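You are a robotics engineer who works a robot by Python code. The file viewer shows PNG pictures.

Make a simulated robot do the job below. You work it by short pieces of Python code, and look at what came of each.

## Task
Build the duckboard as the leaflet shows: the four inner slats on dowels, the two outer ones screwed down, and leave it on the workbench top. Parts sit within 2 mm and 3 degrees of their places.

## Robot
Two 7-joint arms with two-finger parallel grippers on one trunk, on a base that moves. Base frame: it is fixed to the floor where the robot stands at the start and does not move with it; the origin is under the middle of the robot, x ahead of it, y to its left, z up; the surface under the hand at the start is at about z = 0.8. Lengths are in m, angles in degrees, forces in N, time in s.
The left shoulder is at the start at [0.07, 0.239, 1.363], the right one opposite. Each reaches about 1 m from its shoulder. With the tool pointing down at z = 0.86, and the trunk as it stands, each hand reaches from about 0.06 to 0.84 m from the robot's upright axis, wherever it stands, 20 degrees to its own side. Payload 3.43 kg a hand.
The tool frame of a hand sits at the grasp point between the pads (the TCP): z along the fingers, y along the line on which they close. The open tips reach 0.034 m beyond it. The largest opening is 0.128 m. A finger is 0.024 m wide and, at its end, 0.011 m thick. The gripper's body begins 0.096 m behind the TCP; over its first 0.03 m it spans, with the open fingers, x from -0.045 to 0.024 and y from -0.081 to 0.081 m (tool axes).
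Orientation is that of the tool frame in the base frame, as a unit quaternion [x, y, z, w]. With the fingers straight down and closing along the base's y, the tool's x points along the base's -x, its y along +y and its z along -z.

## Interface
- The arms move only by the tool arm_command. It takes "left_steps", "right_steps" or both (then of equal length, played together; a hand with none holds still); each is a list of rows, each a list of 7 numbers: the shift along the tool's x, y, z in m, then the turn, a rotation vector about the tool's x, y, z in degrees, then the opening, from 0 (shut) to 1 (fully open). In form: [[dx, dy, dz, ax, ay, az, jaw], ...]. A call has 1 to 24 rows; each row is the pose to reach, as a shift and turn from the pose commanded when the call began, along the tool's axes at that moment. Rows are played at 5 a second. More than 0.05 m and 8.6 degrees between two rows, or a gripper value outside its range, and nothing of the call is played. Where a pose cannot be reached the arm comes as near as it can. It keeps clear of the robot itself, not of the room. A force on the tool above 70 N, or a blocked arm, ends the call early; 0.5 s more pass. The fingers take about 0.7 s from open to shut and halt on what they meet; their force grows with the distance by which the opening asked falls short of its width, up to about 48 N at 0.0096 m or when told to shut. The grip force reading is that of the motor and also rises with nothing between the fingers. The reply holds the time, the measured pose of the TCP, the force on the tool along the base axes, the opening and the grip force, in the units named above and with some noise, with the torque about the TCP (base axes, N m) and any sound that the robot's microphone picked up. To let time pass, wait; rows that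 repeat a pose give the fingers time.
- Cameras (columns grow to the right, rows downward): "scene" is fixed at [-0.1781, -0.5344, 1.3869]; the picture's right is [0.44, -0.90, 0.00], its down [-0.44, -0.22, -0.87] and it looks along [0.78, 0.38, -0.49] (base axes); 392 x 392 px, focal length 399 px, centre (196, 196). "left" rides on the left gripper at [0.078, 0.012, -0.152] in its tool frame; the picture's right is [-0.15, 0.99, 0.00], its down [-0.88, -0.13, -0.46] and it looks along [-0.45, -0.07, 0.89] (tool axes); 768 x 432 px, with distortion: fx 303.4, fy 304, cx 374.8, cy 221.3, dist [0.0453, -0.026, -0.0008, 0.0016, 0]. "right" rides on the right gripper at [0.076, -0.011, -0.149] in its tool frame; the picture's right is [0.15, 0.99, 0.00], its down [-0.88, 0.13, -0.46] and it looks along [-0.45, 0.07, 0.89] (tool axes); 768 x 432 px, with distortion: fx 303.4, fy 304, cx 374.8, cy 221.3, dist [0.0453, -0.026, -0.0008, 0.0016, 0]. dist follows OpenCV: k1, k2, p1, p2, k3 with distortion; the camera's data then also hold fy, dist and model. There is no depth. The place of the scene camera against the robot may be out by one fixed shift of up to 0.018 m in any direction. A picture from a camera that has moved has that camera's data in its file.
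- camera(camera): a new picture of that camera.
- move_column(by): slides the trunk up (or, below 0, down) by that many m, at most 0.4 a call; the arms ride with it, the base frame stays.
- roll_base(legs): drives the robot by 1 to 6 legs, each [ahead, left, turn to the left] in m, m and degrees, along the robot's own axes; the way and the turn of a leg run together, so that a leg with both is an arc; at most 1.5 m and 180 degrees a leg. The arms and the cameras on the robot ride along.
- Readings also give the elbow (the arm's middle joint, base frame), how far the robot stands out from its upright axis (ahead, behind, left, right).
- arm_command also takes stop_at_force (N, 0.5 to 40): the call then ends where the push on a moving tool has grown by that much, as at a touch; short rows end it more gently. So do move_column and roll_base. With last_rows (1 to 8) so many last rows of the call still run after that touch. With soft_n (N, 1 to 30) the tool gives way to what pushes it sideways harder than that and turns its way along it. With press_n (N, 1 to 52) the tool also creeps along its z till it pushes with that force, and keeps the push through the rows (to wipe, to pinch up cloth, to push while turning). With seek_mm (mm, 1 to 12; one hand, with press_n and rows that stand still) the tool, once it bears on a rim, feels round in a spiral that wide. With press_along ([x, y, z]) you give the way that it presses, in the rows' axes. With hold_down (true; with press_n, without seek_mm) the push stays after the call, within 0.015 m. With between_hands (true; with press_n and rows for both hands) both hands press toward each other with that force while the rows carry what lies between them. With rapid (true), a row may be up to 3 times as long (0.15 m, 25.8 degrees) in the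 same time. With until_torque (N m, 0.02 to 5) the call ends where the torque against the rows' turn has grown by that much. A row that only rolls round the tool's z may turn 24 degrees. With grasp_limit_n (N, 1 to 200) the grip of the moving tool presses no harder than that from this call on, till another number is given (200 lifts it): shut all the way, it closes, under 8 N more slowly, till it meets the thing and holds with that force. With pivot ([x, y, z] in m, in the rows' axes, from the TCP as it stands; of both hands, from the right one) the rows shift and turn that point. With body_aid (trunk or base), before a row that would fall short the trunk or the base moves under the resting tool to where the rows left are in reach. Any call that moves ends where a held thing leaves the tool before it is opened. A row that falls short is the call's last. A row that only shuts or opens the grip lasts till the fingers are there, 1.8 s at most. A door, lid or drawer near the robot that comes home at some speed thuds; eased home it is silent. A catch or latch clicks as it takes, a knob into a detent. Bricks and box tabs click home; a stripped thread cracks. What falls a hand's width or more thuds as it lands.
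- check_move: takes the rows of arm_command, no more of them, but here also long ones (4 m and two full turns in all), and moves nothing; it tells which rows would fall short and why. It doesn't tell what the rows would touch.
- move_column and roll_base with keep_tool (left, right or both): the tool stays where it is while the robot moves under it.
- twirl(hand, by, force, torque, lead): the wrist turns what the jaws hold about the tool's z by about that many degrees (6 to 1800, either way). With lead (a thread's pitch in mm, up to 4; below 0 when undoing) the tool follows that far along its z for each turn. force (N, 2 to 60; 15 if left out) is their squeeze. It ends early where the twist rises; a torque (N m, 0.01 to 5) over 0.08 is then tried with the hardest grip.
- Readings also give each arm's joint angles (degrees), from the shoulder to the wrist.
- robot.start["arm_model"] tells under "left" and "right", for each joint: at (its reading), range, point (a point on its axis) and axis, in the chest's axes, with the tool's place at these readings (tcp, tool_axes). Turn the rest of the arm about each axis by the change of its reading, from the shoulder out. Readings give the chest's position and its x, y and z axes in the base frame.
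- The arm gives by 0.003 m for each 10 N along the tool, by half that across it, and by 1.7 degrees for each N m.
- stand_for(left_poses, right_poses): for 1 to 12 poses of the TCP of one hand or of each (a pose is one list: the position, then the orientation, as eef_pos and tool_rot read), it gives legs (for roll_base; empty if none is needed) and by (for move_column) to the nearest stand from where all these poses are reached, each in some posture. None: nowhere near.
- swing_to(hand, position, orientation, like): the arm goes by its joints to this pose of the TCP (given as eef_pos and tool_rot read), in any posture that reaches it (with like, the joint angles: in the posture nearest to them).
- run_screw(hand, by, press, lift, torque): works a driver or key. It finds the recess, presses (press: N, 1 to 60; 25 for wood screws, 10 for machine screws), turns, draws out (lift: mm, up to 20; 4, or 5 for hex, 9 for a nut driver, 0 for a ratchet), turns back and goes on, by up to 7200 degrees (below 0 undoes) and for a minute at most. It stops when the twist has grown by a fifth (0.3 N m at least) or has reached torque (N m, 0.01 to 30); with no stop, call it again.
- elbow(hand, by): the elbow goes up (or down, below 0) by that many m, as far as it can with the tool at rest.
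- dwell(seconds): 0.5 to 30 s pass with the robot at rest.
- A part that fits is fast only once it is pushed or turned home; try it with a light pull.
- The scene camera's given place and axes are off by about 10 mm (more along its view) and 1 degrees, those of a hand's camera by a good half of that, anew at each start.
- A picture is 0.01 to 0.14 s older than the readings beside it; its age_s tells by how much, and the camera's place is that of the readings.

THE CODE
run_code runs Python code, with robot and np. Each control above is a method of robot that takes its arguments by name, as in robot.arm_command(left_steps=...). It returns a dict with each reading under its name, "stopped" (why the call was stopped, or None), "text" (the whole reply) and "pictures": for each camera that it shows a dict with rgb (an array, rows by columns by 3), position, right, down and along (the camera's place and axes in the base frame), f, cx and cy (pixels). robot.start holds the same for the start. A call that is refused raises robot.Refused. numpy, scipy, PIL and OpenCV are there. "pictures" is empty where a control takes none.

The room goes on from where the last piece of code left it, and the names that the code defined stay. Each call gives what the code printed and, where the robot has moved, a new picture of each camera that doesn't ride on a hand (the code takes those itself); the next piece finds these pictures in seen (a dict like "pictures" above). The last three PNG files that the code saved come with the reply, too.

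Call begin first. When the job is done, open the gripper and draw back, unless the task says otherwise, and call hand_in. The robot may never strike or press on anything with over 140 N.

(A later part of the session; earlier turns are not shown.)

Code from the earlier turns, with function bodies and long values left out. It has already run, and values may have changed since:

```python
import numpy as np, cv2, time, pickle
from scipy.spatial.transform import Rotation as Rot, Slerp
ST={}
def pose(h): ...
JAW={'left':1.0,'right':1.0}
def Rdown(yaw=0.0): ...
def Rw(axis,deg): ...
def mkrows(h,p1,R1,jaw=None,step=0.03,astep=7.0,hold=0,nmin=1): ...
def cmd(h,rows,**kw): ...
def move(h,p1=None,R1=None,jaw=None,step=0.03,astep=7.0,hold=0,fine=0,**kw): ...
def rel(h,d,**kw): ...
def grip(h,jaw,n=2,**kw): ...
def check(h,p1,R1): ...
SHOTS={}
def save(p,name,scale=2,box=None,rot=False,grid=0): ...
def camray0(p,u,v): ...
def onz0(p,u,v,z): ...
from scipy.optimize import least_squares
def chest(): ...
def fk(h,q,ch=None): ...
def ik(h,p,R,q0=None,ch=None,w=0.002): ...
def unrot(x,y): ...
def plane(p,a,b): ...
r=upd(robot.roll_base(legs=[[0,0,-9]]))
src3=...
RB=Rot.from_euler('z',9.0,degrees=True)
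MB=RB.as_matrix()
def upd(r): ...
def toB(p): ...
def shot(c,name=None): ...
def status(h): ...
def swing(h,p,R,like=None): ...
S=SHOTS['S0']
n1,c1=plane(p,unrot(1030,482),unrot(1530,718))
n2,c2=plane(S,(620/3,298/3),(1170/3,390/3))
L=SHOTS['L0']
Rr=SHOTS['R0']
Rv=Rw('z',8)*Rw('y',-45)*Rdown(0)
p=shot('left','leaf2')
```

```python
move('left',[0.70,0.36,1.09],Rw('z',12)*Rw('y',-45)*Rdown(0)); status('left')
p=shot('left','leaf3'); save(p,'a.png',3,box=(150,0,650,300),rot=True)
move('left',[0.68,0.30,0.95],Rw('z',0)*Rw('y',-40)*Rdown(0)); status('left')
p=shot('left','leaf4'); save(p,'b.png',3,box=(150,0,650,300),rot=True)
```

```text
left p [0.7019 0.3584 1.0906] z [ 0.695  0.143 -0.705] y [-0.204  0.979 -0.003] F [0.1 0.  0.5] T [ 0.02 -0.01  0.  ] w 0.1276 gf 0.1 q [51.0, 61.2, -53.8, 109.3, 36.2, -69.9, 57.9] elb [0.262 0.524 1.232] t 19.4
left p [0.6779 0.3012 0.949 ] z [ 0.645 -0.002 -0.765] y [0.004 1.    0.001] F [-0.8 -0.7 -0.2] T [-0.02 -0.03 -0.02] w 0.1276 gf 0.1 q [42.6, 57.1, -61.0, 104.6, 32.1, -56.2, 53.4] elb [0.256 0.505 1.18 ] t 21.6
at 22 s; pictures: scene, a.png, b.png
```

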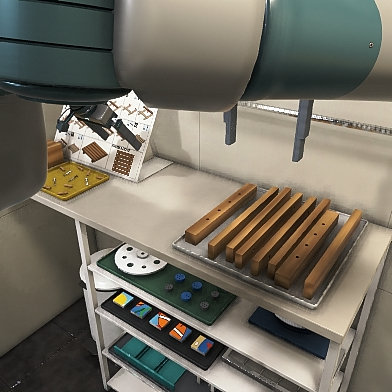

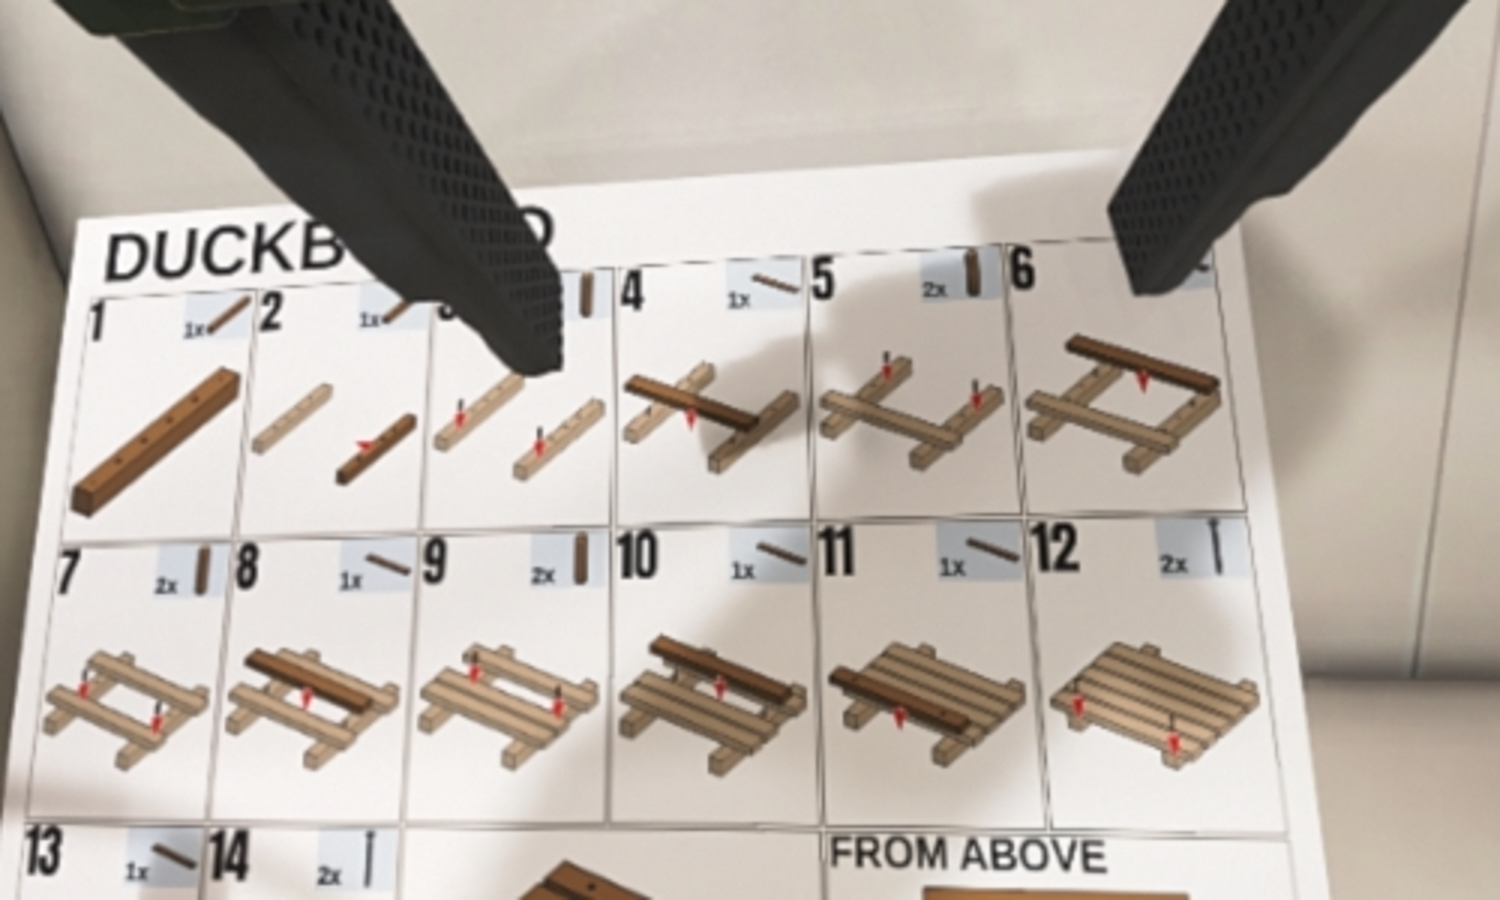

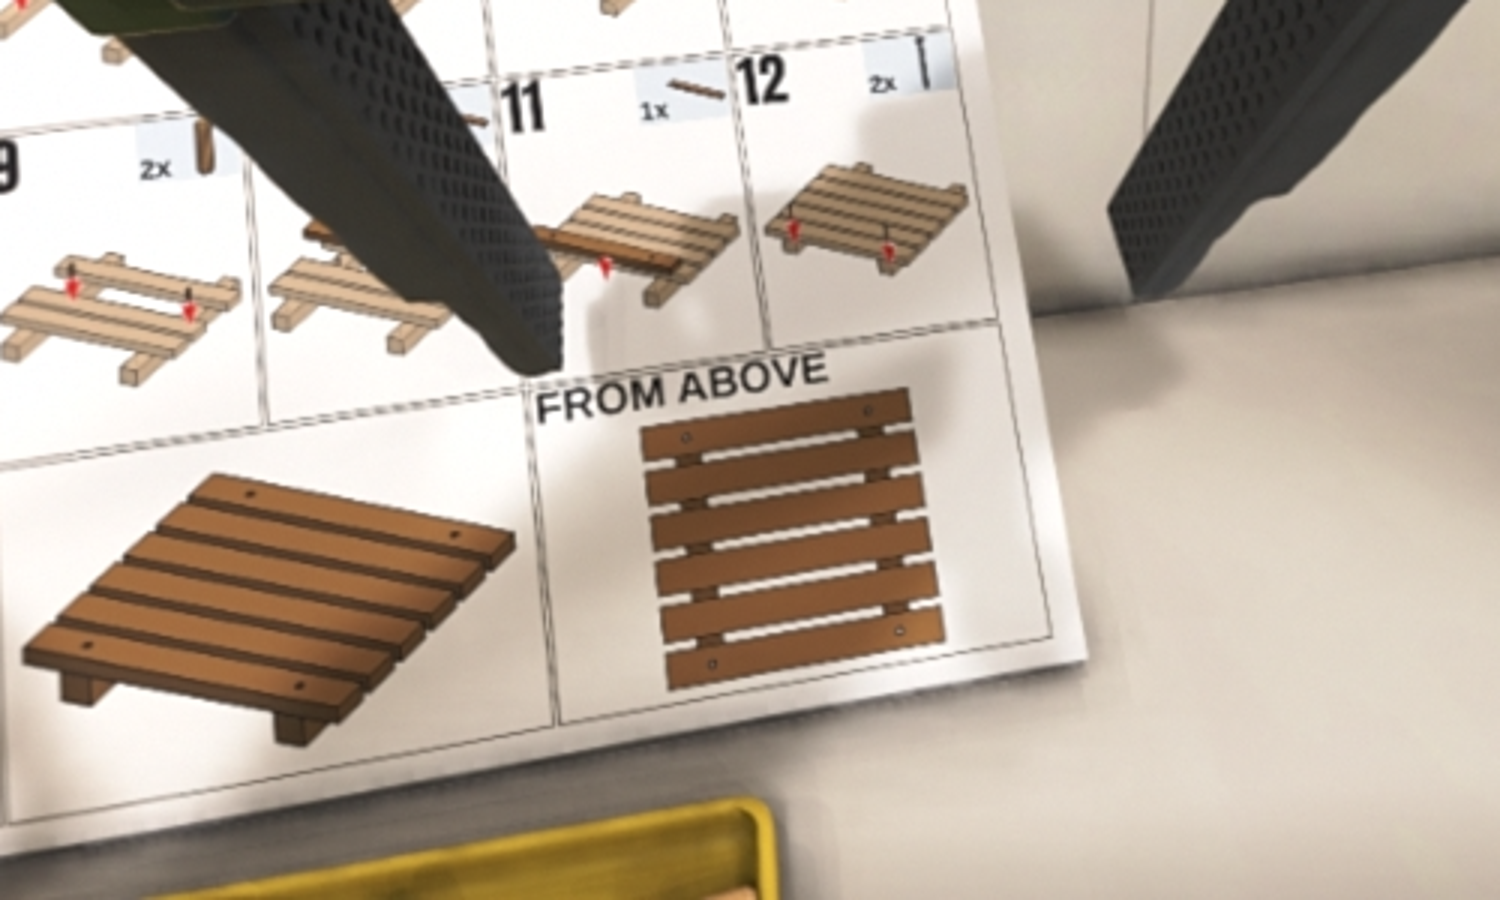

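```python
src4=r'''
def smove(h,p,R=None,**kw):
    if R is None: R=pose(h)[1]
    q,e,ea,pts=ik(h,np.array(p,float),R)
    if h=='left' and pts[3][1]>0.555: raise Exception('elbow near wall %s'%pts[3])
    t=check(h,p,R)
    if 'every row is in reach' not in t: raise Exception(t)
    r=move(h,p,R,**kw)
    if r['stopped'] and not kw.get('stop_at_force'): raise Exception(r['stopped'])
    return r
'''
open('lib4.py','w').write(src4); exec(src4)
smove('left',[0.62,0.32,0.97],Rw('y',-15)*Rdown(0)); status('left')
A=[]
for i in range(6):
    upd(robot.dwell(seconds=0.5)); A.append(np.r_[pose('left')[0],np.degrees((Rdown(0).inv()*pose('left')[1]).as_rotvec())])
print(np.array(A))
views=[([0.62,0.36,0.95],0,-15,0),([0.62,0.38,0.93],30,-10,0),([0.58,0.38,0.96],60,-5,0),([0.62,0.38,0.95],-30,-10,0),([0.60,0.36,0.95],-50,-15,0),([0.60,0.37,0.93],0,-10,20),([0.63,0.39,0.94],0,10,0),([0.60,0.36,0.92],0,-35,0)]
for i,(p,yaw,pit,rol) in enumerate(views):
    R=Rw('z',yaw)*Rw('y',pit)*Rw('x',rol)*Rdown(0)
    try:
        smove('left',p,R,hold=2); shot('left','cl%d'%i); status('left')
    except Exception as e: print(i,e)
ims=[SHOTS['cl%d'%i]['rgb'] for i in range(8) if 'cl%d'%i in SHOTS]
while len(ims)%2: ims.append(ims[0]*0)
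save(np.vstack([np.hstack(ims[i:i+2]) for i in range(0,len(ims),2)]),'a.png',1)
```

```text
left p [0.619  0.3191 0.972 ] z [ 0.261  0.001 -0.965] y [-0.002  1.     0.   ] F [0.  0.5 0.9] T [ 0.03 -0.01 -0.03] w 0.1276 gf 0.0 q [52.3, 58.6, -62.3, 102.9, 60.6, -77.2, 41.2] elb [0.273 0.51  1.223] t 23.4
[[  0.6191   0.3189   0.9722  -0.1501 -15.0949  -0.0868]
 [  0.6191   0.3189   0.9723  -0.1501 -15.0949  -0.0868]
 [  0.6191   0.3189   0.9722  -0.1501 -15.0949  -0.0868]
 [  0.6191   0.3189   0.9722  -0.1501 -15.0949  -0.0868]
 [  0.6191   0.319    0.9722  -0.1501 -15.0949  -0.0868]
 [  0.6191   0.3189   0.9722  -0.1501 -15.0949  -0.0868]]
left p [0.6194 0.3595 0.9502] z [ 0.256  0.001 -0.967] y [-0.002  1.     0.   ] F [-0.1  0.3 -0.7] T [ 0.03 -0.04 -0.02] w 0.1276 gf 0.1 q [50.0, 60.7, -61.9, 98.3, 61.9, -72.6, 35.5] elb [0.26  0.521 1.219] t 27.9
left p [0.6221 0.3816 0.9279] z [ 0.15   0.085 -0.985] y [-0.503  0.865 -0.002] F [-0.2 -0.   0.7] T [-0.    0.02 -0.03] w 0.1276 gf 0.0 q [50.6, 57.1, -61.8, 91.7, 60.7, -79.6, 61.6] elb [0.278 0.507 1.206] t 30.2
left p [0.5796 0.38   0.9601] z [ 0.046  0.075 -0.996] y [-0.864  0.504 -0.002] F [0.  0.5 0.6] T [-0.01 -0.02  0.01] w 0.1276 gf 0.1 q [49.0, 59.5, -56.7, 97.7, 65.1, -89.3, 92.1] elb [0.264 0.516 1.216] t 32.7
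left p [0.6192 0.3801 0.9505] z [ 0.152 -0.085 -0.985] y [0.501 0.866 0.003] F [ 0.3 -0.1 -0.3] T [-0.    0.01 -0.03] w 0.1276 gf 0.1 q [52.0, 60.5, -61.6, 90.4, 72.7, -74.4, -4.0] elb [0.266 0.517 1.23 ] t 36.2
left p [0.601  0.3613 0.9487] z [ 0.165 -0.199 -0.966] y [ 0.764  0.645 -0.002] F [-0.5 -0.7 -0.1] T [0.02 0.02 0.  ] w 0.1276 gf 0.1 q [50.4, 63.4, -62.3, 93.5, 79.0, -68.7, -24.4] elb [0.247 0.533 1.234] t 37.8
left p [0.5993 0.3679 0.9298] z [ 0.163  0.341 -0.926] y [-0.059  0.94   0.336] F [ 0.6  0.4 -0.6] T [ 0.   -0.01  0.03] w 0.1276 gf 0.0 q [50.3, 54.3, -66.0, 100.4, 45.2, -91.2, 44.9] elb [0.289 0.488 1.197] t 40.7
left p [0.6309 0.391  0.94  ] z [-0.176 -0.002 -0.984] y [ 0.002  1.    -0.002] F [ 0.4  0.2 -0.1] T [0.02 0.02 0.01] w 0.1276 gf 0.0 q [57.3, 48.1, -60.3, 70.3, 71.7, -96.0, 17.1] elb [0.339 0.46  1.207] t 42.9
left p [0.6006 0.3587 0.9204] z [ 0.574  0.002 -0.819] y [0.003 1.    0.004] F [-0.4  0.6 -1.1] T [ 0.01 -0.01  0.05] w 0.1276 gf 0.0 q [31.1, 65.9, -54.6, 109.3, 35.9, -52.9, 50.5] elb [0.189 0.539 1.198] t 45.5
at 45 s; pictures: scene, a.png
```

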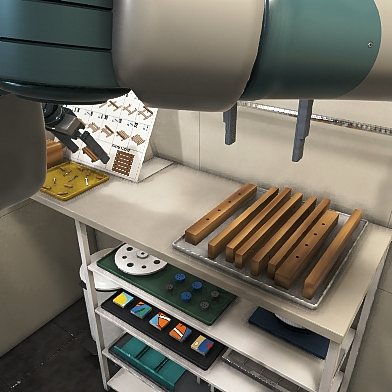

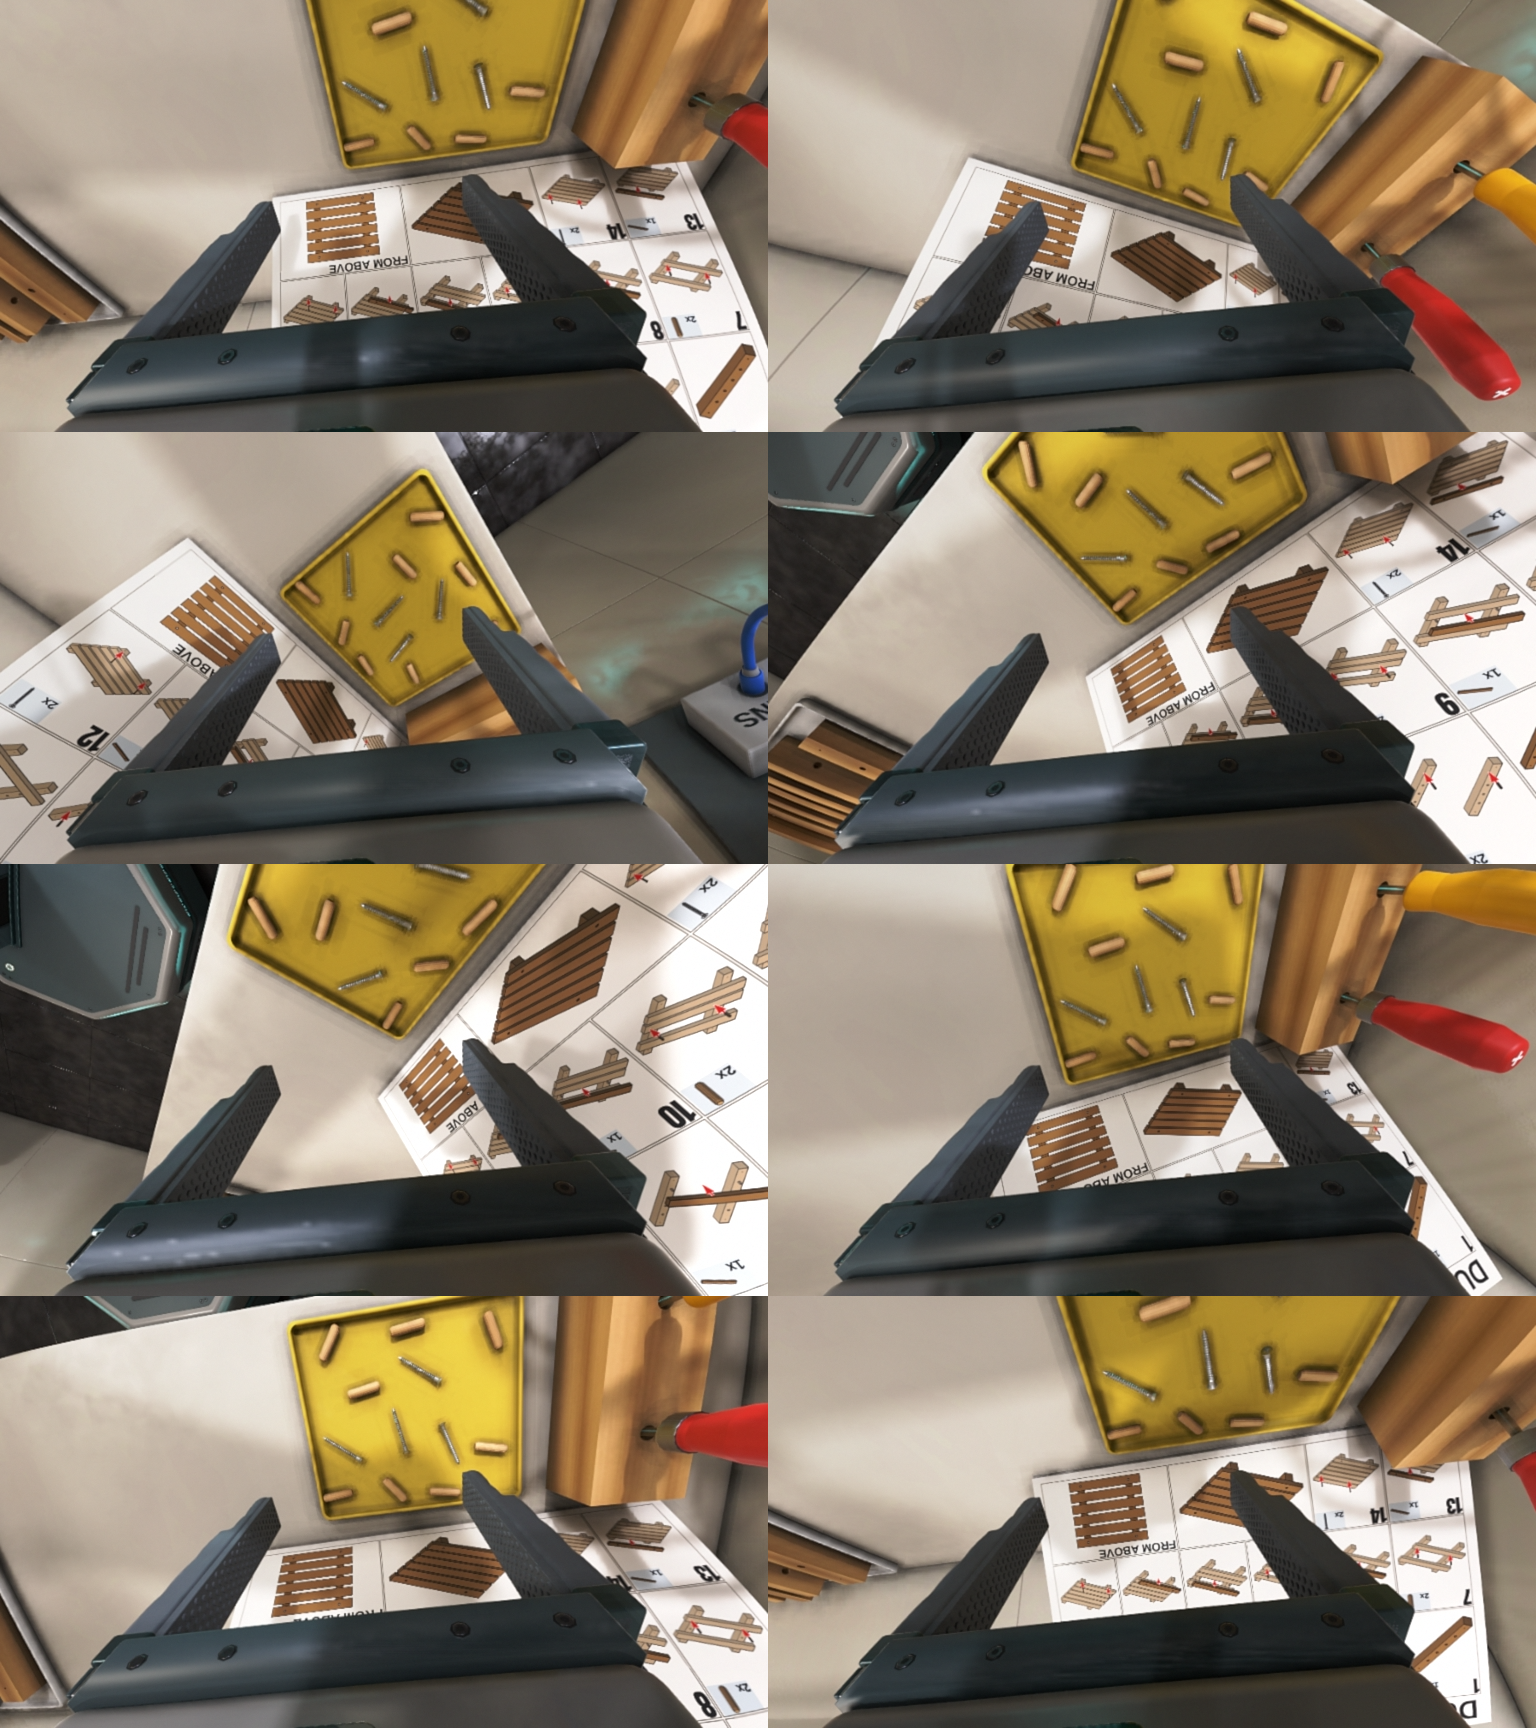

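```python
src5=r'''
CAL={'left':np.zeros(6),'right':np.zeros(6),'scene':np.zeros(6)}
def campose(p,cal=None):
    c=CAL[p['cam']] if cal is None else cal
    M=np.array([p['right'],p['down'],p['along']]).T
    U,_,V=np.linalg.svd(M); M=U@V
    return p['position']+M@c[:3], M@Rot.from_rotvec(c[3:6]).as_matrix()
def Kof(p): return np.array([[p['f'],0,p['cx']],[0,p.get('fy',p['f']),p['cy']],[0,0,1.]]), np.array(p.get('dist',np.zeros(5)),float)
def proj(p,X,cal=None):
    o,M=campose(p,cal); X=np.array(X,float); Y=(X.reshape(-1,3)-o)@M
    x=Y[:,0]/Y[:,2]; y=Y[:,1]/Y[:,2]; K,d=Kof(p); r2=x*x+y*y
    r2c=np.minimum(r2,2.6)
    k=1+d[0]*r2c+d[1]*r2c**2
    xd=x*k+2*d[2]*x*y+d[3]*(r2+2*x*x); yd=y*k+d[2]*(r2+2*y*y)+2*d[3]*x*y
    out=np.stack([K[0,0]*xd+K[0,2],K[1,1]*yd+K[1,2]],1)
    out[Y[:,2]<=0]=-1e4
    return out.reshape(X.shape[:-1]+(2,))
def rays(p,uv,cal=None):
    o,M=campose(p,cal); K,d=Kof(p)
    xy=cv2.undistortPointsIter(np.array(uv,float).reshape(-1,1,2),K,d,None,None,(3,30,1e-9))[:,0]
    D=np.c_[xy,np.ones(len(xy))]@M.T
    return o,D/np.linalg.norm(D,axis=1)[:,None]
def onz(p,uv,z):
    o,D=rays(p,uv); X=o+D*((z-o[2])/D[:,2])[:,None]
    return X[0] if np.ndim(uv)==1 else X
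def tri(obs):
    A=np.zeros((3,3)); b=np.zeros(3)
    for p,uv in obs:
        o,D=rays(p,uv); P=np.eye(3)-np.outer(D[0],D[0]); A+=P; b+=P@o
    X=np.linalg.solve(A,b)
    return X,[np.round(proj(p,X)-np.array(uv),2) for p,uv in obs]
def rectify(p,O,e1,e2,W,H,res,img=None,interp=cv2.INTER_CUBIC):
    a,b=np.meshgrid(np.arange(W)*res,np.arange(H)*res)
    X=np.array(O)+a[...,None]*np.array(e1)+b[...,None]*np.array(e2)
    uv=proj(p,X).astype(np.float32)
    return cv2.remap(p['rgb'] if img is None else img,uv[...,0],uv[...,1],interp),X
def gmask(c):
    m=np.ones((432,768),np.uint8)*255
    if c=='left': poly=[(40,432),(60,395),(90,340),(125,320),(205,235),(262,194),(288,200),(288,240),(235,325),(520,295),(455,215),(455,168),(485,168),(530,205),(592,282),(625,280),(655,310),(655,370),(710,432)]
    else: poly=[(75,432),(108,355),(105,325),(135,280),(165,270),(240,192),(280,165),(303,170),(303,205),(258,290),(520,318),(465,235),(475,195),(500,195),(545,235),(620,325),(665,345),(690,395),(715,432)]
    cv2.fillPoly(m,[np.array(poly,np.int32)],0); return m
'''
open('lib5.py','w').write(src5); exec(src5)
for k in SHOTS: 
    if 'cam' not in SHOTS[k]: print(k)
# leaflet plane guess
names=['L0','leaf2','leaf3','leaf4']+['cl%d'%i for i in range(8)]
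X,e=tri([(SHOTS['leaf2'],unrot(965,257)),(SHOTS['room1'],unrot(893,418))]); print(X,e)
X,e=tri([(SHOTS['leaf2'],unrot(197,328)),(SHOTS['room1'],unrot(767,358))]); print(X,e)
```

```text
[0.8255 0.2463 1.0687] [array([0.43, 2.19]), array([ 0.17, -0.99])]
[0.8197 0.6333 1.0715] [array([0.81, 1.17]), array([-0.02, -0.39])]
at 45 s; pictures: none, as the robot has not moved
```

```python
src6=r'''
def tracks_on_plane(names,O,e1,e2,W,H,res,win=21,maxd=18,nf=400):
    R=[];Mk=[]
    for n in names:
        p=SHOTS[n]; im,X=rectify(p,O,e1,e2,W,H,res)
        m,_=rectify(p,O,e1,e2,W,H,res,img=gmask(p['cam']),interp=cv2.INTER_NEAREST)
        g=cv2.cvtColor(im,cv2.COLOR_RGB2GRAY).astype(np.float32)
        g=np.log(g+10); g=cv2.GaussianBlur(g,(0,0),1.2)-cv2.GaussianBlur(g,(0,0),8)
        R.append(g); Mk.append(cv2.erode(m,np.ones((2*win+1,2*win+1),np.uint8),borderValue=0))
    T=[]; used=np.ones((H,W),np.uint8)*255
    for i in np.argsort([-(m>0).sum() for m in Mk]):
        pts=cv2.goodFeaturesToTrack(R[i],nf,0.05,win//2+4,mask=Mk[i]&used,blockSize=11)
        if pts is None: continue
        for x,y in pts[:,0].astype(int):
            if x<win+maxd or y<win+maxd or x>=W-win-maxd or y>=H-win-maxd: continue
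            t=R[i][y-win:y+win+1,x-win:x+win+1]; tr=[]
            for j in range(len(names)):
                if not Mk[j][y,x]: continue
                s=cv2.matchTemplate(R[j][y-win-maxd:y+win+maxd+1,x-win-maxd:x+win+maxd+1],t,cv2.TM_CCOEFF_NORMED)
                _,mx,_,(a,b)=cv2.minMaxLoc(s)
                if mx<0.8 or a in(0,2*maxd) or b in (0,2*maxd): continue
                da=0.5*(s[b,a-1]-s[b,a+1])/(s[b,a-1]-2*s[b,a]+s[b,a+1]); db=0.5*(s[b-1,a]-s[b+1,a])/(s[b-1,a]-2*s[b,a]+s[b+1,a])
                X=np.array(O)+(x+a+da-maxd)*res*np.array(e1)+(y+b+db-maxd)*res*np.array(e2)
                tr.append((names[j],proj(SHOTS[names[j]],X)))
            if len(tr)>=3: T.append(tr); cv2.circle(used,(int(x),int(y)),win//2+4,0,-1)
    return T
def ba(T,cams,verbose=True):
    names=sorted({n for t in T for n,_ in t})
    idx={n:[(i,uv) for i,t in enumerate(T) for m,uv in t if m==n] for n in names}
    I={n:np.array([a for a,_ in idx[n]]) for n in names}; U={n:np.array([a for _,a in idx[n]]) for n in names}
    def res(x,ret=False):
        cal={c:x[6*k:6*k+6] for k,c in enumerate(cams)}
        A=np.zeros((len(T),3,3)); b=np.zeros((len(T),3))
        for n in names:
            p=SHOTS[n]; o,D=rays(p,U[n],cal.get(p['cam'])); P=np.eye(3)-D[:,:,None]*D[:,None,:]
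            A[I[n]]+=P; b[I[n]]+=P@o
        X=np.linalg.solve(A,b[...,None])[...,0]
        E={n:proj(SHOTS[n],X[I[n]],cal.get(SHOTS[n]['cam']))-U[n] for n in names}
        if ret: return X,E
        return np.concatenate([E[n].ravel() for n in names])
    s=least_squares(res,np.concatenate([CAL[c] for c in cams]),loss='cauchy',f_scale=0.4,x_scale=0.001)
    X,E=res(s.x,True)
    for k,c in enumerate(cams): CAL[c]=s.x[6*k:6*k+6].copy()
    if verbose:
        for n in names: print(n,len(E[n]),'med err',np.median(np.linalg.norm(E[n],axis=1)).round(2),'bias',np.median(E[n],axis=0).round(2))
        for c in cams: print(c,CAL[c][:3]*1000,np.degrees(CAL[c][3:]))
    return X
'''
open('lib6.py','w').write(src6); exec(src6)
O=np.array([0.823,0.635,1.07]); e1=np.array([0,-1,0.]); e2=np.array([0.697,0.635,0.8])-O; Ln=np.linalg.norm(e2); e2/=Ln
T=tracks_on_plane(names,O,e1,e2,800,int(Ln/0.0005),0.0005); print(len(T))
X=ba(T,['left'])
def fitplane(X):
    k=np.ones(len(X),bool)
    for it in range(5):
        c=X[k].mean(0); n=np.linalg.svd(X[k]-c)[2][2]; d=(X-c)@n; k=np.abs(d)<max(3*np.median(np.abs(d)),1e-4)
    return c,n,np.median(np.abs(d))
c,n,d=fitplane(X); print(c,n,d)
O=O-n*((O-c)@n); e1=e1-n*(e1@n); e1/=np.linalg.norm(e1); e2=e2-n*(e2@n)-e1*(e2@e1); e2/=np.linalg.norm(e2)
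T=tracks_on_plane(names,O,e1,e2,800,int(Ln/0.0005),0.0005,maxd=6); print(len(T))
X=ba(T,['left']); print(fitplane(X)); LEAF=(O,e1,e2,Ln); TL=T
```

```text
296
L0 147 med err 0.42 bias [-0.19 -0.25]
cl0 150 med err 1.0 bias [ 0.4  -0.63]
cl1 83 med err 1.0 bias [-0.12  0.87]
cl2 88 med err 0.73 bias [0.13 0.15]
cl3 100 med err 0.78 bias [0.02 0.04]
cl4 70 med err 1.37 bias [0.25 0.21]
cl5 63 med err 1.39 bias [-0.31  0.43]
cl6 86 med err 2.24 bias [-0.07 -0.08]
cl7 170 med err 0.62 bias [-0.    0.44]
leaf2 189 med err 1.35 bias [1.27 0.02]
leaf3 113 med err 0.92 bias [-0.61  0.47]
leaf4 211 med err 1.64 bias [-1.28 -0.39]
left [ 4.0713 -2.6607 -9.7377] [ 0.3194  0.2403 -0.5061]
[0.7344 0.4487 0.8897] [ 0.878   0.0184 -0.4782] 0.0013567112921853005
224
L0 110 med err 0.47 bias [-0.18 -0.4 ]
cl0 117 med err 0.77 bias [ 0.37 -0.65]
cl1 59 med err 0.97 bias [-0.18  0.92]
cl2 75 med err 0.39 bias [0.1  0.21]
cl3 124 med err 0.31 bias [ 0.06 -0.18]
cl4 93 med err 0.55 bias [0.15 0.43]
cl5 68 med err 0.84 bias [0.05 0.79]
cl6 83 med err 0.35 bias [-0.19  0.15]
cl7 134 med err 0.56 bias [-0.03  0.51]
leaf2 166 med err 1.26 bias [1.25 0.04]
leaf3 93 med err 1.0 bias [-0.57  0.67]
leaf4 171 med err 1.6 bias [-1.23 -0.97]
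left [  4.6886  -2.2248 -10.1741] [ 0.3166  0.2183 -0.489 ]
(array([0.7312, 0.4241, 0.8836]), array([ 0.8758,  0.0161, -0.4824]), np.float64(0.000949040831375942))
at 45 s; pictures: none, as the robot has not moved
```

```python
def ba2(T,intr=False,perview=False,wv=1.0):
    names=sorted({n for t in T for n,_ in t})
    idx={n:[(i,uv) for i,t in enumerate(T) for m,uv in t if m==n] for n in names}
    I={n:np.array([a for a,_ in idx[n]]) for n in names}; U={n:np.array([a for _,a in idx[n]]) for n in names}
    def res(x,ret=False):
        A=np.zeros((len(T),3,3)); b=np.zeros((len(T),3)); PP={};CC={}
        for k,n in enumerate(names):
            p=dict(SHOTS[n])
            if intr:
                p['f']+=x[6]*1000; p['fy']+=x[6]*1000; p['cx']+=x[7]*1000; p['cy']+=x[8]*1000; p['dist']=p['dist']+np.array([x[9],x[10],0,0,0])
            c=x[:6]+(x[11+6*k:17+6*k] if perview else 0); PP[n]=p; CC[n]=c
            o,D=rays(p,U[n],c); P=np.eye(3)-D[:,:,None]*D[:,None,:]
            A[I[n]]+=P; b[I[n]]+=P@o
        X=np.linalg.solve(A,b[...,None])[...,0]
        E={n:proj(PP[n],X[I[n]],CC[n])-U[n] for n in names}
        if ret: return X,E
        return np.concatenate([E[n].ravel() for n in names]+[x[6:11]*0.1]+([x[11:]*wv*np.tile([300,300,300,100,100,100],len(names))] if perview else []))
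    x0=np.r_[CAL['left'],np.zeros(5+(6*len(names) if perview else 0))]
    s=least_squares(res,x0,loss='soft_l1',f_scale=0.4,x_scale=0.001,max_nfev=40)
    X,E=res(s.x,True)
    for k,n in enumerate(names):
        print(n,np.median(np.linalg.norm(E[n],axis=1)).round(2),(s.x[11+6*k:14+6*k]*1000).round(2) if perview else '',np.degrees(s.x[14+6*k:17+6*k]).round(2) if perview else '')
    print(s.x[:3]*1000,np.degrees(s.x[3:6]),s.x[6:9]*1000,s.x[9:11],fitplane(X))
ba2(TL,True); ba2(TL,False,True); ba2(TL,True,True)
for n in names:
    p=SHOTS[n]; R=Rot.from_quat(p['tq']); print(n,R.inv().apply(p['position']-p['tp']),R.inv().apply(p['along']),p['age_s'])
```

```text
L0 0.48  
cl0 0.79  
cl1 0.94  
cl2 0.45  
cl3 0.38  
cl4 0.56  
cl5 0.76  
cl6 0.29  
cl7 0.5  
leaf2 1.27  
leaf3 0.99  
leaf4 1.44  
[  4.0502  -2.1898 -13.0292] [ 0.1859  0.297  -0.4666] [ 1.9839 -0.1914  0.6584] [ 0.0091 -0.0019] (array([0.7297, 0.4237, 0.8803]), array([-0.8734, -0.0177,  0.4867]), np.float64(0.0007644122414672493))
L0 0.08 [ 0.22 -0.28  0.26] [ 0.07 -0.06  0.  ]
cl0 0.06 [ 0.18 -0.71 -0.33] [ 0.01  0.04 -0.03]
cl1 0.08 [-0.51  0.59  0.44] [-0.07  0.03 -0.01]
cl2 0.1 [ 0.13 -0.18 -0.48] [-0.03  0.04 -0.07]
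cl3 0.06 [-0.26 -0.14  0.23] [0.04 0.04 0.07]
cl4 0.13 [-0.28  0.54 -0.57] [0.01 0.03 0.  ]
cl5 0.07 [-0.25  0.44 -1.03] [-0.04  0.08 -0.  ]
cl6 0.15 [0.39 0.19 0.52] [ 0.03 -0.13  0.06]
cl7 0.06 [ 0.07  0.24 -0.49] [-0.07 -0.01 -0.03]
leaf2 0.07 [ 0.96 -0.02  0.02] [ 0.01  0.05 -0.01]
leaf3 0.06 [ 0.12 -0.25  1.46] [-0.05 -0.07 -0.03]
leaf4 0.08 [-0.68 -0.42  0.2 ] [ 0.1  -0.08  0.03]
[  5.5351  -2.2481 -10.1848] [ 0.2446  0.0725 -0.4818] [-0.  0.  0.] [-0. -0.] (array([0.7333, 0.4273, 0.8876]), array([-0.8667, -0.0148,  0.4986]), np.float64(0.00010633076568050584))
L0 0.07 [ 0.07 -0.29  0.26] [ 0.06 -0.06 -0.  ]
cl0 0.06 [ 0.02 -0.78 -0.41] [ 0.    0.07 -0.03]
cl1 0.09 [-0.46  0.56  0.51] [-0.07  0.04 -0.  ]
cl2 0.1 [ 0.49 -0.09 -0.24] [-0.02 -0.   -0.04]
cl3 0.06 [-0.14 -0.13  0.09] [0.03 0.02 0.09]
cl4 0.12 [-0.    0.6  -0.69] [ 0.01 -0.02  0.02]
cl5 0.07 [-0.24  0.52 -1.03] [-0.04  0.08 -0.01]
cl6 0.14 [0.28 0.15 0.45] [ 0.02 -0.1   0.05]
cl7 0.06 [-0.03  0.21 -0.62] [-0.07  0.01 -0.03]
leaf2 0.07 [ 0.78 -0.01  0.19] [ 0.03  0.07 -0.01]
leaf3 0.06 [-0.04 -0.24  1.71] [-0.03 -0.06 -0.04]
leaf4 0.08 [-0.69 -0.53  0.13] [ 0.08 -0.07  0.02]
[  4.7587  -2.281  -10.1559] [ 0.31    0.0499 -0.438 ] [-0.0238 -0.6484 -0.2787] [ 0.0007 -0.0003] (array([0.7326, 0.4279, 0.8864]), array([-0.8671, -0.0146,  0.4979]), np.float64(0.00010434478548675431))
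L0 [ 0.0769  0.0103 -0.1522] [-0.4505 -0.0641  0.8905] 0.124
leaf2 [ 0.0777  0.0104 -0.1518] [-0.453  -0.0687  0.8889] 0.118
leaf3 [ 0.0788  0.013  -0.1533] [-0.4507 -0.0664  0.8902] 0.136
leaf4 [ 0.0772  0.0121 -0.1534] [-0.4529 -0.0663  0.8892] 0.122
cl0 [ 0.0762  0.0121 -0.1515] [-0.4509 -0.0685  0.8898] 0.127
cl1 [ 0.0781  0.0131 -0.1523] [-0.4511 -0.0673  0.8899] 0.113
cl2 [ 0.0775  0.0106 -0.1516] [-0.4515 -0.0646  0.8899] 0.125
cl3 [ 0.0774  0.011  -0.1519] [-0.451  -0.0672  0.89  ] 0.135
cl4 [ 0.0771  0.0106 -0.1515] [-0.4517 -0.0668  0.8897] 0.137
cl5 [ 0.0775  0.0122 -0.1509] [-0.4511 -0.0667  0.8899] 0.106
cl6 [ 0.0791  0.0104 -0.1526] [-0.4526 -0.0666  0.8891] 0.108
cl7 [ 0.0776  0.0115 -0.152 ] [-0.4498 -0.065   0.8908] 0.127
at 45 s; pictures: none, as the robot has not moved
```

```python
smove('left',[0.64,0.34,0.95],Rw('y',-25)*Rdown(0),hold=2)
steps=[[0,0,0],[0.01,0,0],[-0.01,0,0],[0,0.01,0],[0,-0.01,0],[0,0,0.01],[0,0,-0.01],[0.001,0,0],[0,0.001,0],[0,0,0.001],[0,0,0]]
cum=np.zeros(3); C=[]
for i,s in enumerate(steps):
    cmd('left',[[float(x) for x in s]+[0,0,0,1.0]]*2); cum=cum+s; C.append(cum); shot('left','n%d'%i)
nn=['n%d'%i for i in range(len(steps))]
O,e1,e2,Ln=LEAF
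T=tracks_on_plane(nn,O,e1,e2,800,int(Ln/0.0005),0.0005,maxd=8); print(len(T))
nrm=np.cross(e1,e2)
def onplane(p,uv,O,n):
    o,D=rays(p,uv); return o+D*(((O-o)@n)/(D@n))[:,None]
T=[dict(t) for t in T if len(t)==len(nn)]
X0=onplane(SHOTS['n0'],np.array([t['n0'] for t in T]),O,nrm)
R0=Rot.from_quat(SHOTS['n0']['tq']); o0,M0=campose(SHOTS['n0'])
tcpc=M0.T@(SHOTS['n0']['tp']-o0)
for i,n in enumerate(nn):
    p=SHOTS[n]; U=np.array([t[n] for t in T])
    s=least_squares(lambda c:(proj(p,X0,c)-U).ravel(),CAL['left'],loss='soft_l1',f_scale=0.2,x_scale=0.001)
    o,M=campose(p,s.x); o2,M2=campose(p)
    f=lambda v:(R0.inv().apply(v-SHOTS['n0']['tp'])*1000-C[i]*1000).round(2)
    print(n,'vis',f(o+M@tcpc),'tcp',f(p['tp']),'cam',f(o2+M2@tcpc),np.degrees(Rot.from_matrix(M0.T@M).as_rotvec()).round(2),np.degrees(Rot.from_matrix(M0.T@M2).as_rotvec()).round(2))
```

```text
172
n0 vis [ 0.  0. -0.] tcp [0. 0. 0.] cam [ 0.  0. -0.] [0. 0. 0.] [0. 0. 0.]
n1 vis [ 0.13 -0.02 -0.13] tcp [ 0.01 -0.34  0.52] cam [-1.13 -0.6   0.23] [ 0.01 -0.    0.02] [-0.01  0.04 -0.01]
n2 vis [ 0.16 -0.54 -0.09] tcp [ 0.85 -1.31  0.38] cam [-0.35 -0.12  1.13] [ 0.02 -0.   -0.01] [-0.1   0.01 -0.03]
n3 vis [ 0.23  0.01 -0.06] tcp [ 0.99 -0.57  0.85] cam [0.25 0.63 0.6 ] [0.08 0.04 0.01] [-0.09  0.09 -0.04]
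n4 vis [-0.07  0.92 -0.19] tcp [ 0.53 -0.08 -0.03] cam [-1.42  1.42  0.95] [-0.04  0.01  0.01] [ 0.03  0.05 -0.08]
n5 vis [-0.36  0.37 -0.6 ] tcp [-1.19 -0.82 -0.29] cam [0.71 0.8  0.78] [-0.06  0.    0.01] [ 0.03  0.06 -0.03]
n6 vis [-0.43  0.3   0.58] tcp [-0.19  0.08  0.75] cam [-0.11  1.31  1.19] [-0.04  0.    0.01] [ 0.02  0.03 -0.08]
n7 vis [-0.21  0.64  0.04] tcp [0.92 0.57 0.32] cam [0.31 2.03 0.82] [ 0.03 -0.01 -0.01] [ 0.05  0.07 -0.03]
n8 vis [-0.24 -0.42  0.12] tcp [ 0.9  -0.53  0.32] cam [0.3  1.01 0.81] [ 0.01  0.   -0.  ] [ 0.04  0.06 -0.03]
n9 vis [ 0.13 -0.45  0.55] tcp [ 1.29 -1.44  0.25] cam [0.36 0.33 1.48] [0.02 0.04 0.01] [-0.03 -0.05  0.02]
n10 vis [ 0.12 -0.33  0.52] tcp [ 1.25 -1.44  0.16] cam [0.35 0.34 1.48] [0.01 0.03 0.01] [-0.04 -0.05  0.02]
at 59 s; pictures: scene
```

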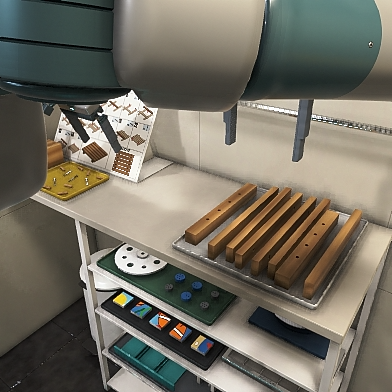

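```python
src7=r'''
def meas(h): return np.array(ST[h+'_eef_pos'],float), Rot.from_quat(ST[h+'_tool_rot'])
CMD={}
def resync(h):
    p,R=meas(h); CMD[h]=[p,R,0.4]
def pose(h): return CMD[h][0].copy(), CMD[h][1]
def _after(h,rows,r,kw):
    p0,R0,P=CMD[h]; a=np.array(rows[-1]); pm,Rm=meas(h)
    special=any(k in kw for k in ('press_n','soft_n','seek_mm','pivot','last_rows'))
    if r['stopped'] or special or 'out of reach' in r['text']: resync(h); return
    p=p0+R0.apply(a[:3]); R=R0*Rot.from_rotvec(np.radians(a[3:6]))
    d=np.linalg.norm(a[:3])*1000; ang=np.linalg.norm(a[3:6])
    if d>0.3 or ang>0.3:
        P+=0.01+(0.002*d)**2+(0.005*ang)**2
        if np.linalg.norm(ST[h+'_wrist_force'])<4.5:
            if np.linalg.norm(pm-p)>0.004: P=5
            k=P/(P+0.37); p=p+k*(pm-p); P*=1-k
            R=R*Rot.from_rotvec(max(k,0.3)*(R.inv()*Rm).as_rotvec())
    CMD[h]=[p,R,P]
def cmd(h,rows,**kw):
    rows=[[float(x) for x in r] for r in rows]
    r=robot.arm_command(**{h+'_steps':rows},**kw); upd(r); JAW[h]=rows[-1][6]
    _after(h,rows,r,kw)
    if r['stopped']: print('STOPPED',h,r['stopped'])
    for l in r['text'].split('\n'):
        if any(w in l for w in ('leant','sound','heard','struck','out of reach','bump')) and l!=r['stopped']: print('!!',l)
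    return r
def move(h,p1=None,R1=None,jaw=None,step=0.03,astep=7.0,hold=1,**kw):
    p0,R0=pose(h)
    if p1 is None: p1=p0
    if R1 is None: R1=R0
    p1=np.array(p1,float)
    for it in range(8):
        rows=mkrows(h,p1,R1,jaw,step,astep,hold)
        last=len(rows)<=24
        r=cmd(h,rows[:24],**kw)
        if r['stopped'] or last: break
    p,R=meas(h)
    e=np.linalg.norm(p-p1); ea=np.degrees((R.inv()*R1).magnitude())
    if (e>0.004 or ea>1.5) and not kw.get('stop_at_force'): print('move off by',round(e,4),round(ea,1))
    return r
MOUNT={}
def setmount(c):
    A=[];B=[]
    for p in SHOTS.values():
        if p['cam']==c:
            q=p.get('raw',p); R=Rot.from_quat(q['tq']); M=np.array([q['right'],q['down'],q['along']]).T
            A.append(R.inv().apply(q['position']-q['tp'])); B.append((R.inv()*Rot.from_matrix(M)).as_quat())
    MOUNT[c]=(np.mean(A,0),Rot.from_quat(B).mean())
def fuse(p):
    c=p['cam']
    if 'raw' not in p: p['raw']={k:p[k] for k in ('position','right','down','along','tp','tq')}
    q=p['raw']; t,Rm=MOUNT[c]
    Rc=Rot.from_matrix(np.array([q['right'],q['down'],q['along']]).T)*Rm.inv()
    Rs=[Rc.as_quat(),q['tq']]; w=[1.,0.6]
    if 'cq' in p: Rs.append(p['cq']); w.append(1.)
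    R=Rot.from_quat(Rs).mean(weights=w)
    Ps=[q['position']-Rc.apply(t),q['tp']]; w=[1,1.]
    if 'cp' in p: Ps.append(p['cp']); w.append(0.25/(0.12+p['cP']))
    P=np.average(Ps,axis=0,weights=w)
    p['tp']=P; p['tq']=R.as_quat(); p['position']=P+R.apply(t); M=(R*Rm).as_matrix(); p['right'],p['down'],p['along']=M.T
    return p
def shot(c,name=None,n=1):
    if c!='scene': upd(robot.dwell(seconds=0.5))
    r=robot.camera(camera=c); p=toB(r['pictures'][c]); p['cam']=c
    if n>1:
        p['rgb']=np.mean([p['rgb']]+[robot.camera(camera=c)['pictures'][c]['rgb'] for i in range(n-1)],0).round().astype(np.uint8)
    if c!='scene':
        p['tp'],R=meas(c); p['tq']=R.as_quat(); p['w']=ST[c+'_width']
        if np.linalg.norm(ST[c+'_wrist_force'])<4.5 and np.linalg.norm(CMD[c][0]-p['tp'])<0.003:
            p['cp'],p['cq'],p['cP']=CMD[c][0].copy(),CMD[c][1].as_quat(),CMD[c][2]
        if c in MOUNT: fuse(p)
    if name: SHOTS[name]=p; pickle.dump(p,open('shot_'+name+'.pkl','wb'))
    return p
def swing(h,p,R,like=None):
    kw={} if like is None else dict(like=[float(x) for x in like])
    r=robot.swing_to(hand=h,position=[float(x) for x in MB.T@np.array(p)],orientation=[float(x) for x in (RB.inv()*R).as_quat()],**kw); upd(r); resync(h)
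    if r['stopped']: print('STOPPED',r['stopped'])
    return r
def roll(legs,**kw):
    r=upd(robot.roll_base(legs=legs,**kw)); resync('left'); resync('right'); print(r['stopped'],ST['robot x, y, heading'],[l for l in r['text'].split('\n') if 'leant' in l or 'bump' in l]); return r
def column(by,**kw):
    r=upd(robot.move_column(by=by,**kw)); resync('left'); resync('right'); print(r['stopped'],ST['chest position']); return r
def montage(names,fn,cols=2,scale=1):
    ims=[SHOTS[n]['rgb'] if isinstance(n,str) else n for n in names]
    while len(ims)%cols: ims.append(ims[0]*0)
    save(np.vstack([np.hstack(ims[i:i+cols]) for i in range(0,len(ims),cols)]),fn,scale)
'''
open('lib7.py','w').write(src7); exec(src7)
resync('left'); resync('right'); setmount('left'); print(MOUNT['left'][0])
smove('left',[0.58,0.33,1.08],Rdown(0))
views=[([0.62,-0.22,1.02],0,0,0),([0.66,-0.22,0.96],0,10,0),([0.66,-0.20,0.96],40,0,0),([0.62,-0.12,0.93],0,-10,0),([0.68,-0.28,0.96],-45,0,0),([0.68,-0.28,0.98],-90,0,0),([0.68,-0.20,0.95],-90,-15,0),([0.66,-0.33,0.94],-60,-10,0),([0.64,-0.32,0.94],0,0,15),([0.64,-0.14,0.95],0,0,-25),([0.62,-0.24,0.93],10,-30,0),([0.66,-0.20,0.95],55,-20,0)]
for i,(p,yaw,pit,rol) in enumerate(views):
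    R=Rw('z',yaw)*Rw('y',pit)*Rw('x',rol)*Rdown(0)
    try:
        smove('right',p,R,hold=2); shot('right','cr%d'%i); status('right')
    except Exception as e: print(i,e)
nr=[n for n in ['cr%d'%i for i in range(12)] if n in SHOTS]
montage(nr[:6],'a.png'); montage(nr[6:],'b.png')
```

```text
[ 0.0775  0.0112 -0.152 ]
right p [ 0.6201 -0.2206  1.0195] z [-0.     0.001 -1.   ] y [0.001 1.    0.001] F [ 0.  -0.2  0.5] T [ 0.   -0.01  0.  ] w 0.1281 gf 0.1 q [73.3, 30.9, -80.8, 96.5, -104.3, 91.9, -115.6] elb [ 0.439 -0.511  1.253] t 63.2
right p [ 0.6593 -0.2201  0.9596] z [-0.173  0.001 -0.985] y [0.001 1.    0.001] F [ 0.2 -0.9  0.4] T [-0.03  0.01  0.01] w 0.1281 gf 0.0 q [71.0, 23.4, -82.0, 74.2, -99.3, 91.6, -129.8] elb [ 0.454 -0.461  1.232] t 65.1
right p [ 0.6604 -0.2     0.9607] z [ 0.  0. -1.] y [-0.643  0.766 -0.   ] F [-0.9  0.2  1.1] T [-0.01  0.02  0.02] w 0.1281 gf 0.1 q [72.3, 25.1, -86.0, 83.5, -105.7, 84.6, -161.5] elb [ 0.454 -0.473  1.24 ] t 67.3
right p [ 0.62   -0.1203  0.9295] z [ 0.173 -0.002 -0.985] y [ 0.002  1.    -0.002] F [ 0.6 -0.2 -0.1] T [ 0.02  0.02 -0.02] w 0.1281 gf 0.0 q [65.6, 19.9, -85.4, 93.5, -122.9, 84.7, -106.0] elb [ 0.449 -0.435  1.19 ] t 69.5
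right p [ 0.6799 -0.2807  0.9596] z [-0.002  0.001 -1.   ] y [ 0.706  0.709 -0.001] F [-0.5 -0.1 -0.1] T [ 0.03 -0.01  0.02] w 0.1281 gf 0.0 q [65.9, 30.5, -73.8, 80.9, -111.0, 89.8, -87.8] elb [ 0.428 -0.509  1.211] t 71.9
right p [ 0.6804 -0.2794  0.9794] z [-0.001 -0.    -1.   ] y [ 1.    -0.002 -0.001] F [-1.3 -0.   0.4] T [ 0.01  0.02 -0.01] w 0.1281 gf 0.1 q [64.4, 29.8, -68.0, 82.2, -113.2, 94.9, -42.9] elb [ 0.426 -0.507  1.205] t 74.3
right p [ 0.68   -0.2006  0.9506] z [ 0.001 -0.259 -0.966] y [1.    0.002 0.   ] F [-0.5  0.4 -0.3] T [ 0.01 -0.04 -0.03] w 0.1281 gf 0.0 q [66.8, 15.5, -77.4, 73.6, -121.9, 101.3, -35.3] elb [ 0.46  -0.404  1.201] t 76.4
right p [ 0.6601 -0.3297  0.9403] z [ 0.086 -0.151 -0.985] y [ 0.865  0.501 -0.001] F [-0.7  0.2  0. ] T [ 0.01 -0.01 -0.02] w 0.1281 gf 0.1 q [64.8, 35.5, -78.5, 89.5, -119.7, 90.0, -67.2] elb [ 0.408 -0.54   1.208] t 78.5
right p [ 0.6403 -0.32    0.94  ] z [ 0.001  0.26  -0.965] y [0.    0.965 0.26 ] F [ 0.7 -0.8 -0.8] T [-0.06 -0.01  0.01] w 0.1281 gf 0.2 q [62.8, 43.3, -75.9, 88.1, -98.2, 73.8, -138.7] elb [ 0.369 -0.589  1.214] t 81.5
right p [ 0.6398 -0.1405  0.9502] z [ 0.001 -0.422 -0.907] y [ 0.001  0.907 -0.422] F [-0.5  0.   0.4] T [ 0.   -0.02 -0.01] w 0.1281 gf 0.1 q [73.4, 6.7, -93.7, 72.8, -113.9, 102.8, -112.0] elb [ 0.48  -0.338  1.235] t 84.3
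right p [ 0.6203 -0.2389  0.9297] z [ 0.492  0.087 -0.866] y [-0.175  0.985 -0.001] F [ 0.3 -0.4 -0.1] T [0.   0.   0.01] w 0.1281 gf 0.0 q [65.1, 40.1, -93.2, 112.2, -144.5, 68.9, -107.1] elb [ 0.384 -0.568  1.209] t 86.7
right p [ 0.6598 -0.2     0.9503] z [ 0.197  0.279 -0.94 ] y [-0.819  0.574 -0.001] F [ 0.3  0.1 -0.3] T [-0.01 -0.01  0.01] w 0.1281 gf 0.0 q [77.6, 34.8, -99.7, 94.8, -105.7, 54.5, -170.8] elb [ 0.429 -0.535  1.271] t 89.1
at 89 s; pictures: scene, a.png, b.png
```

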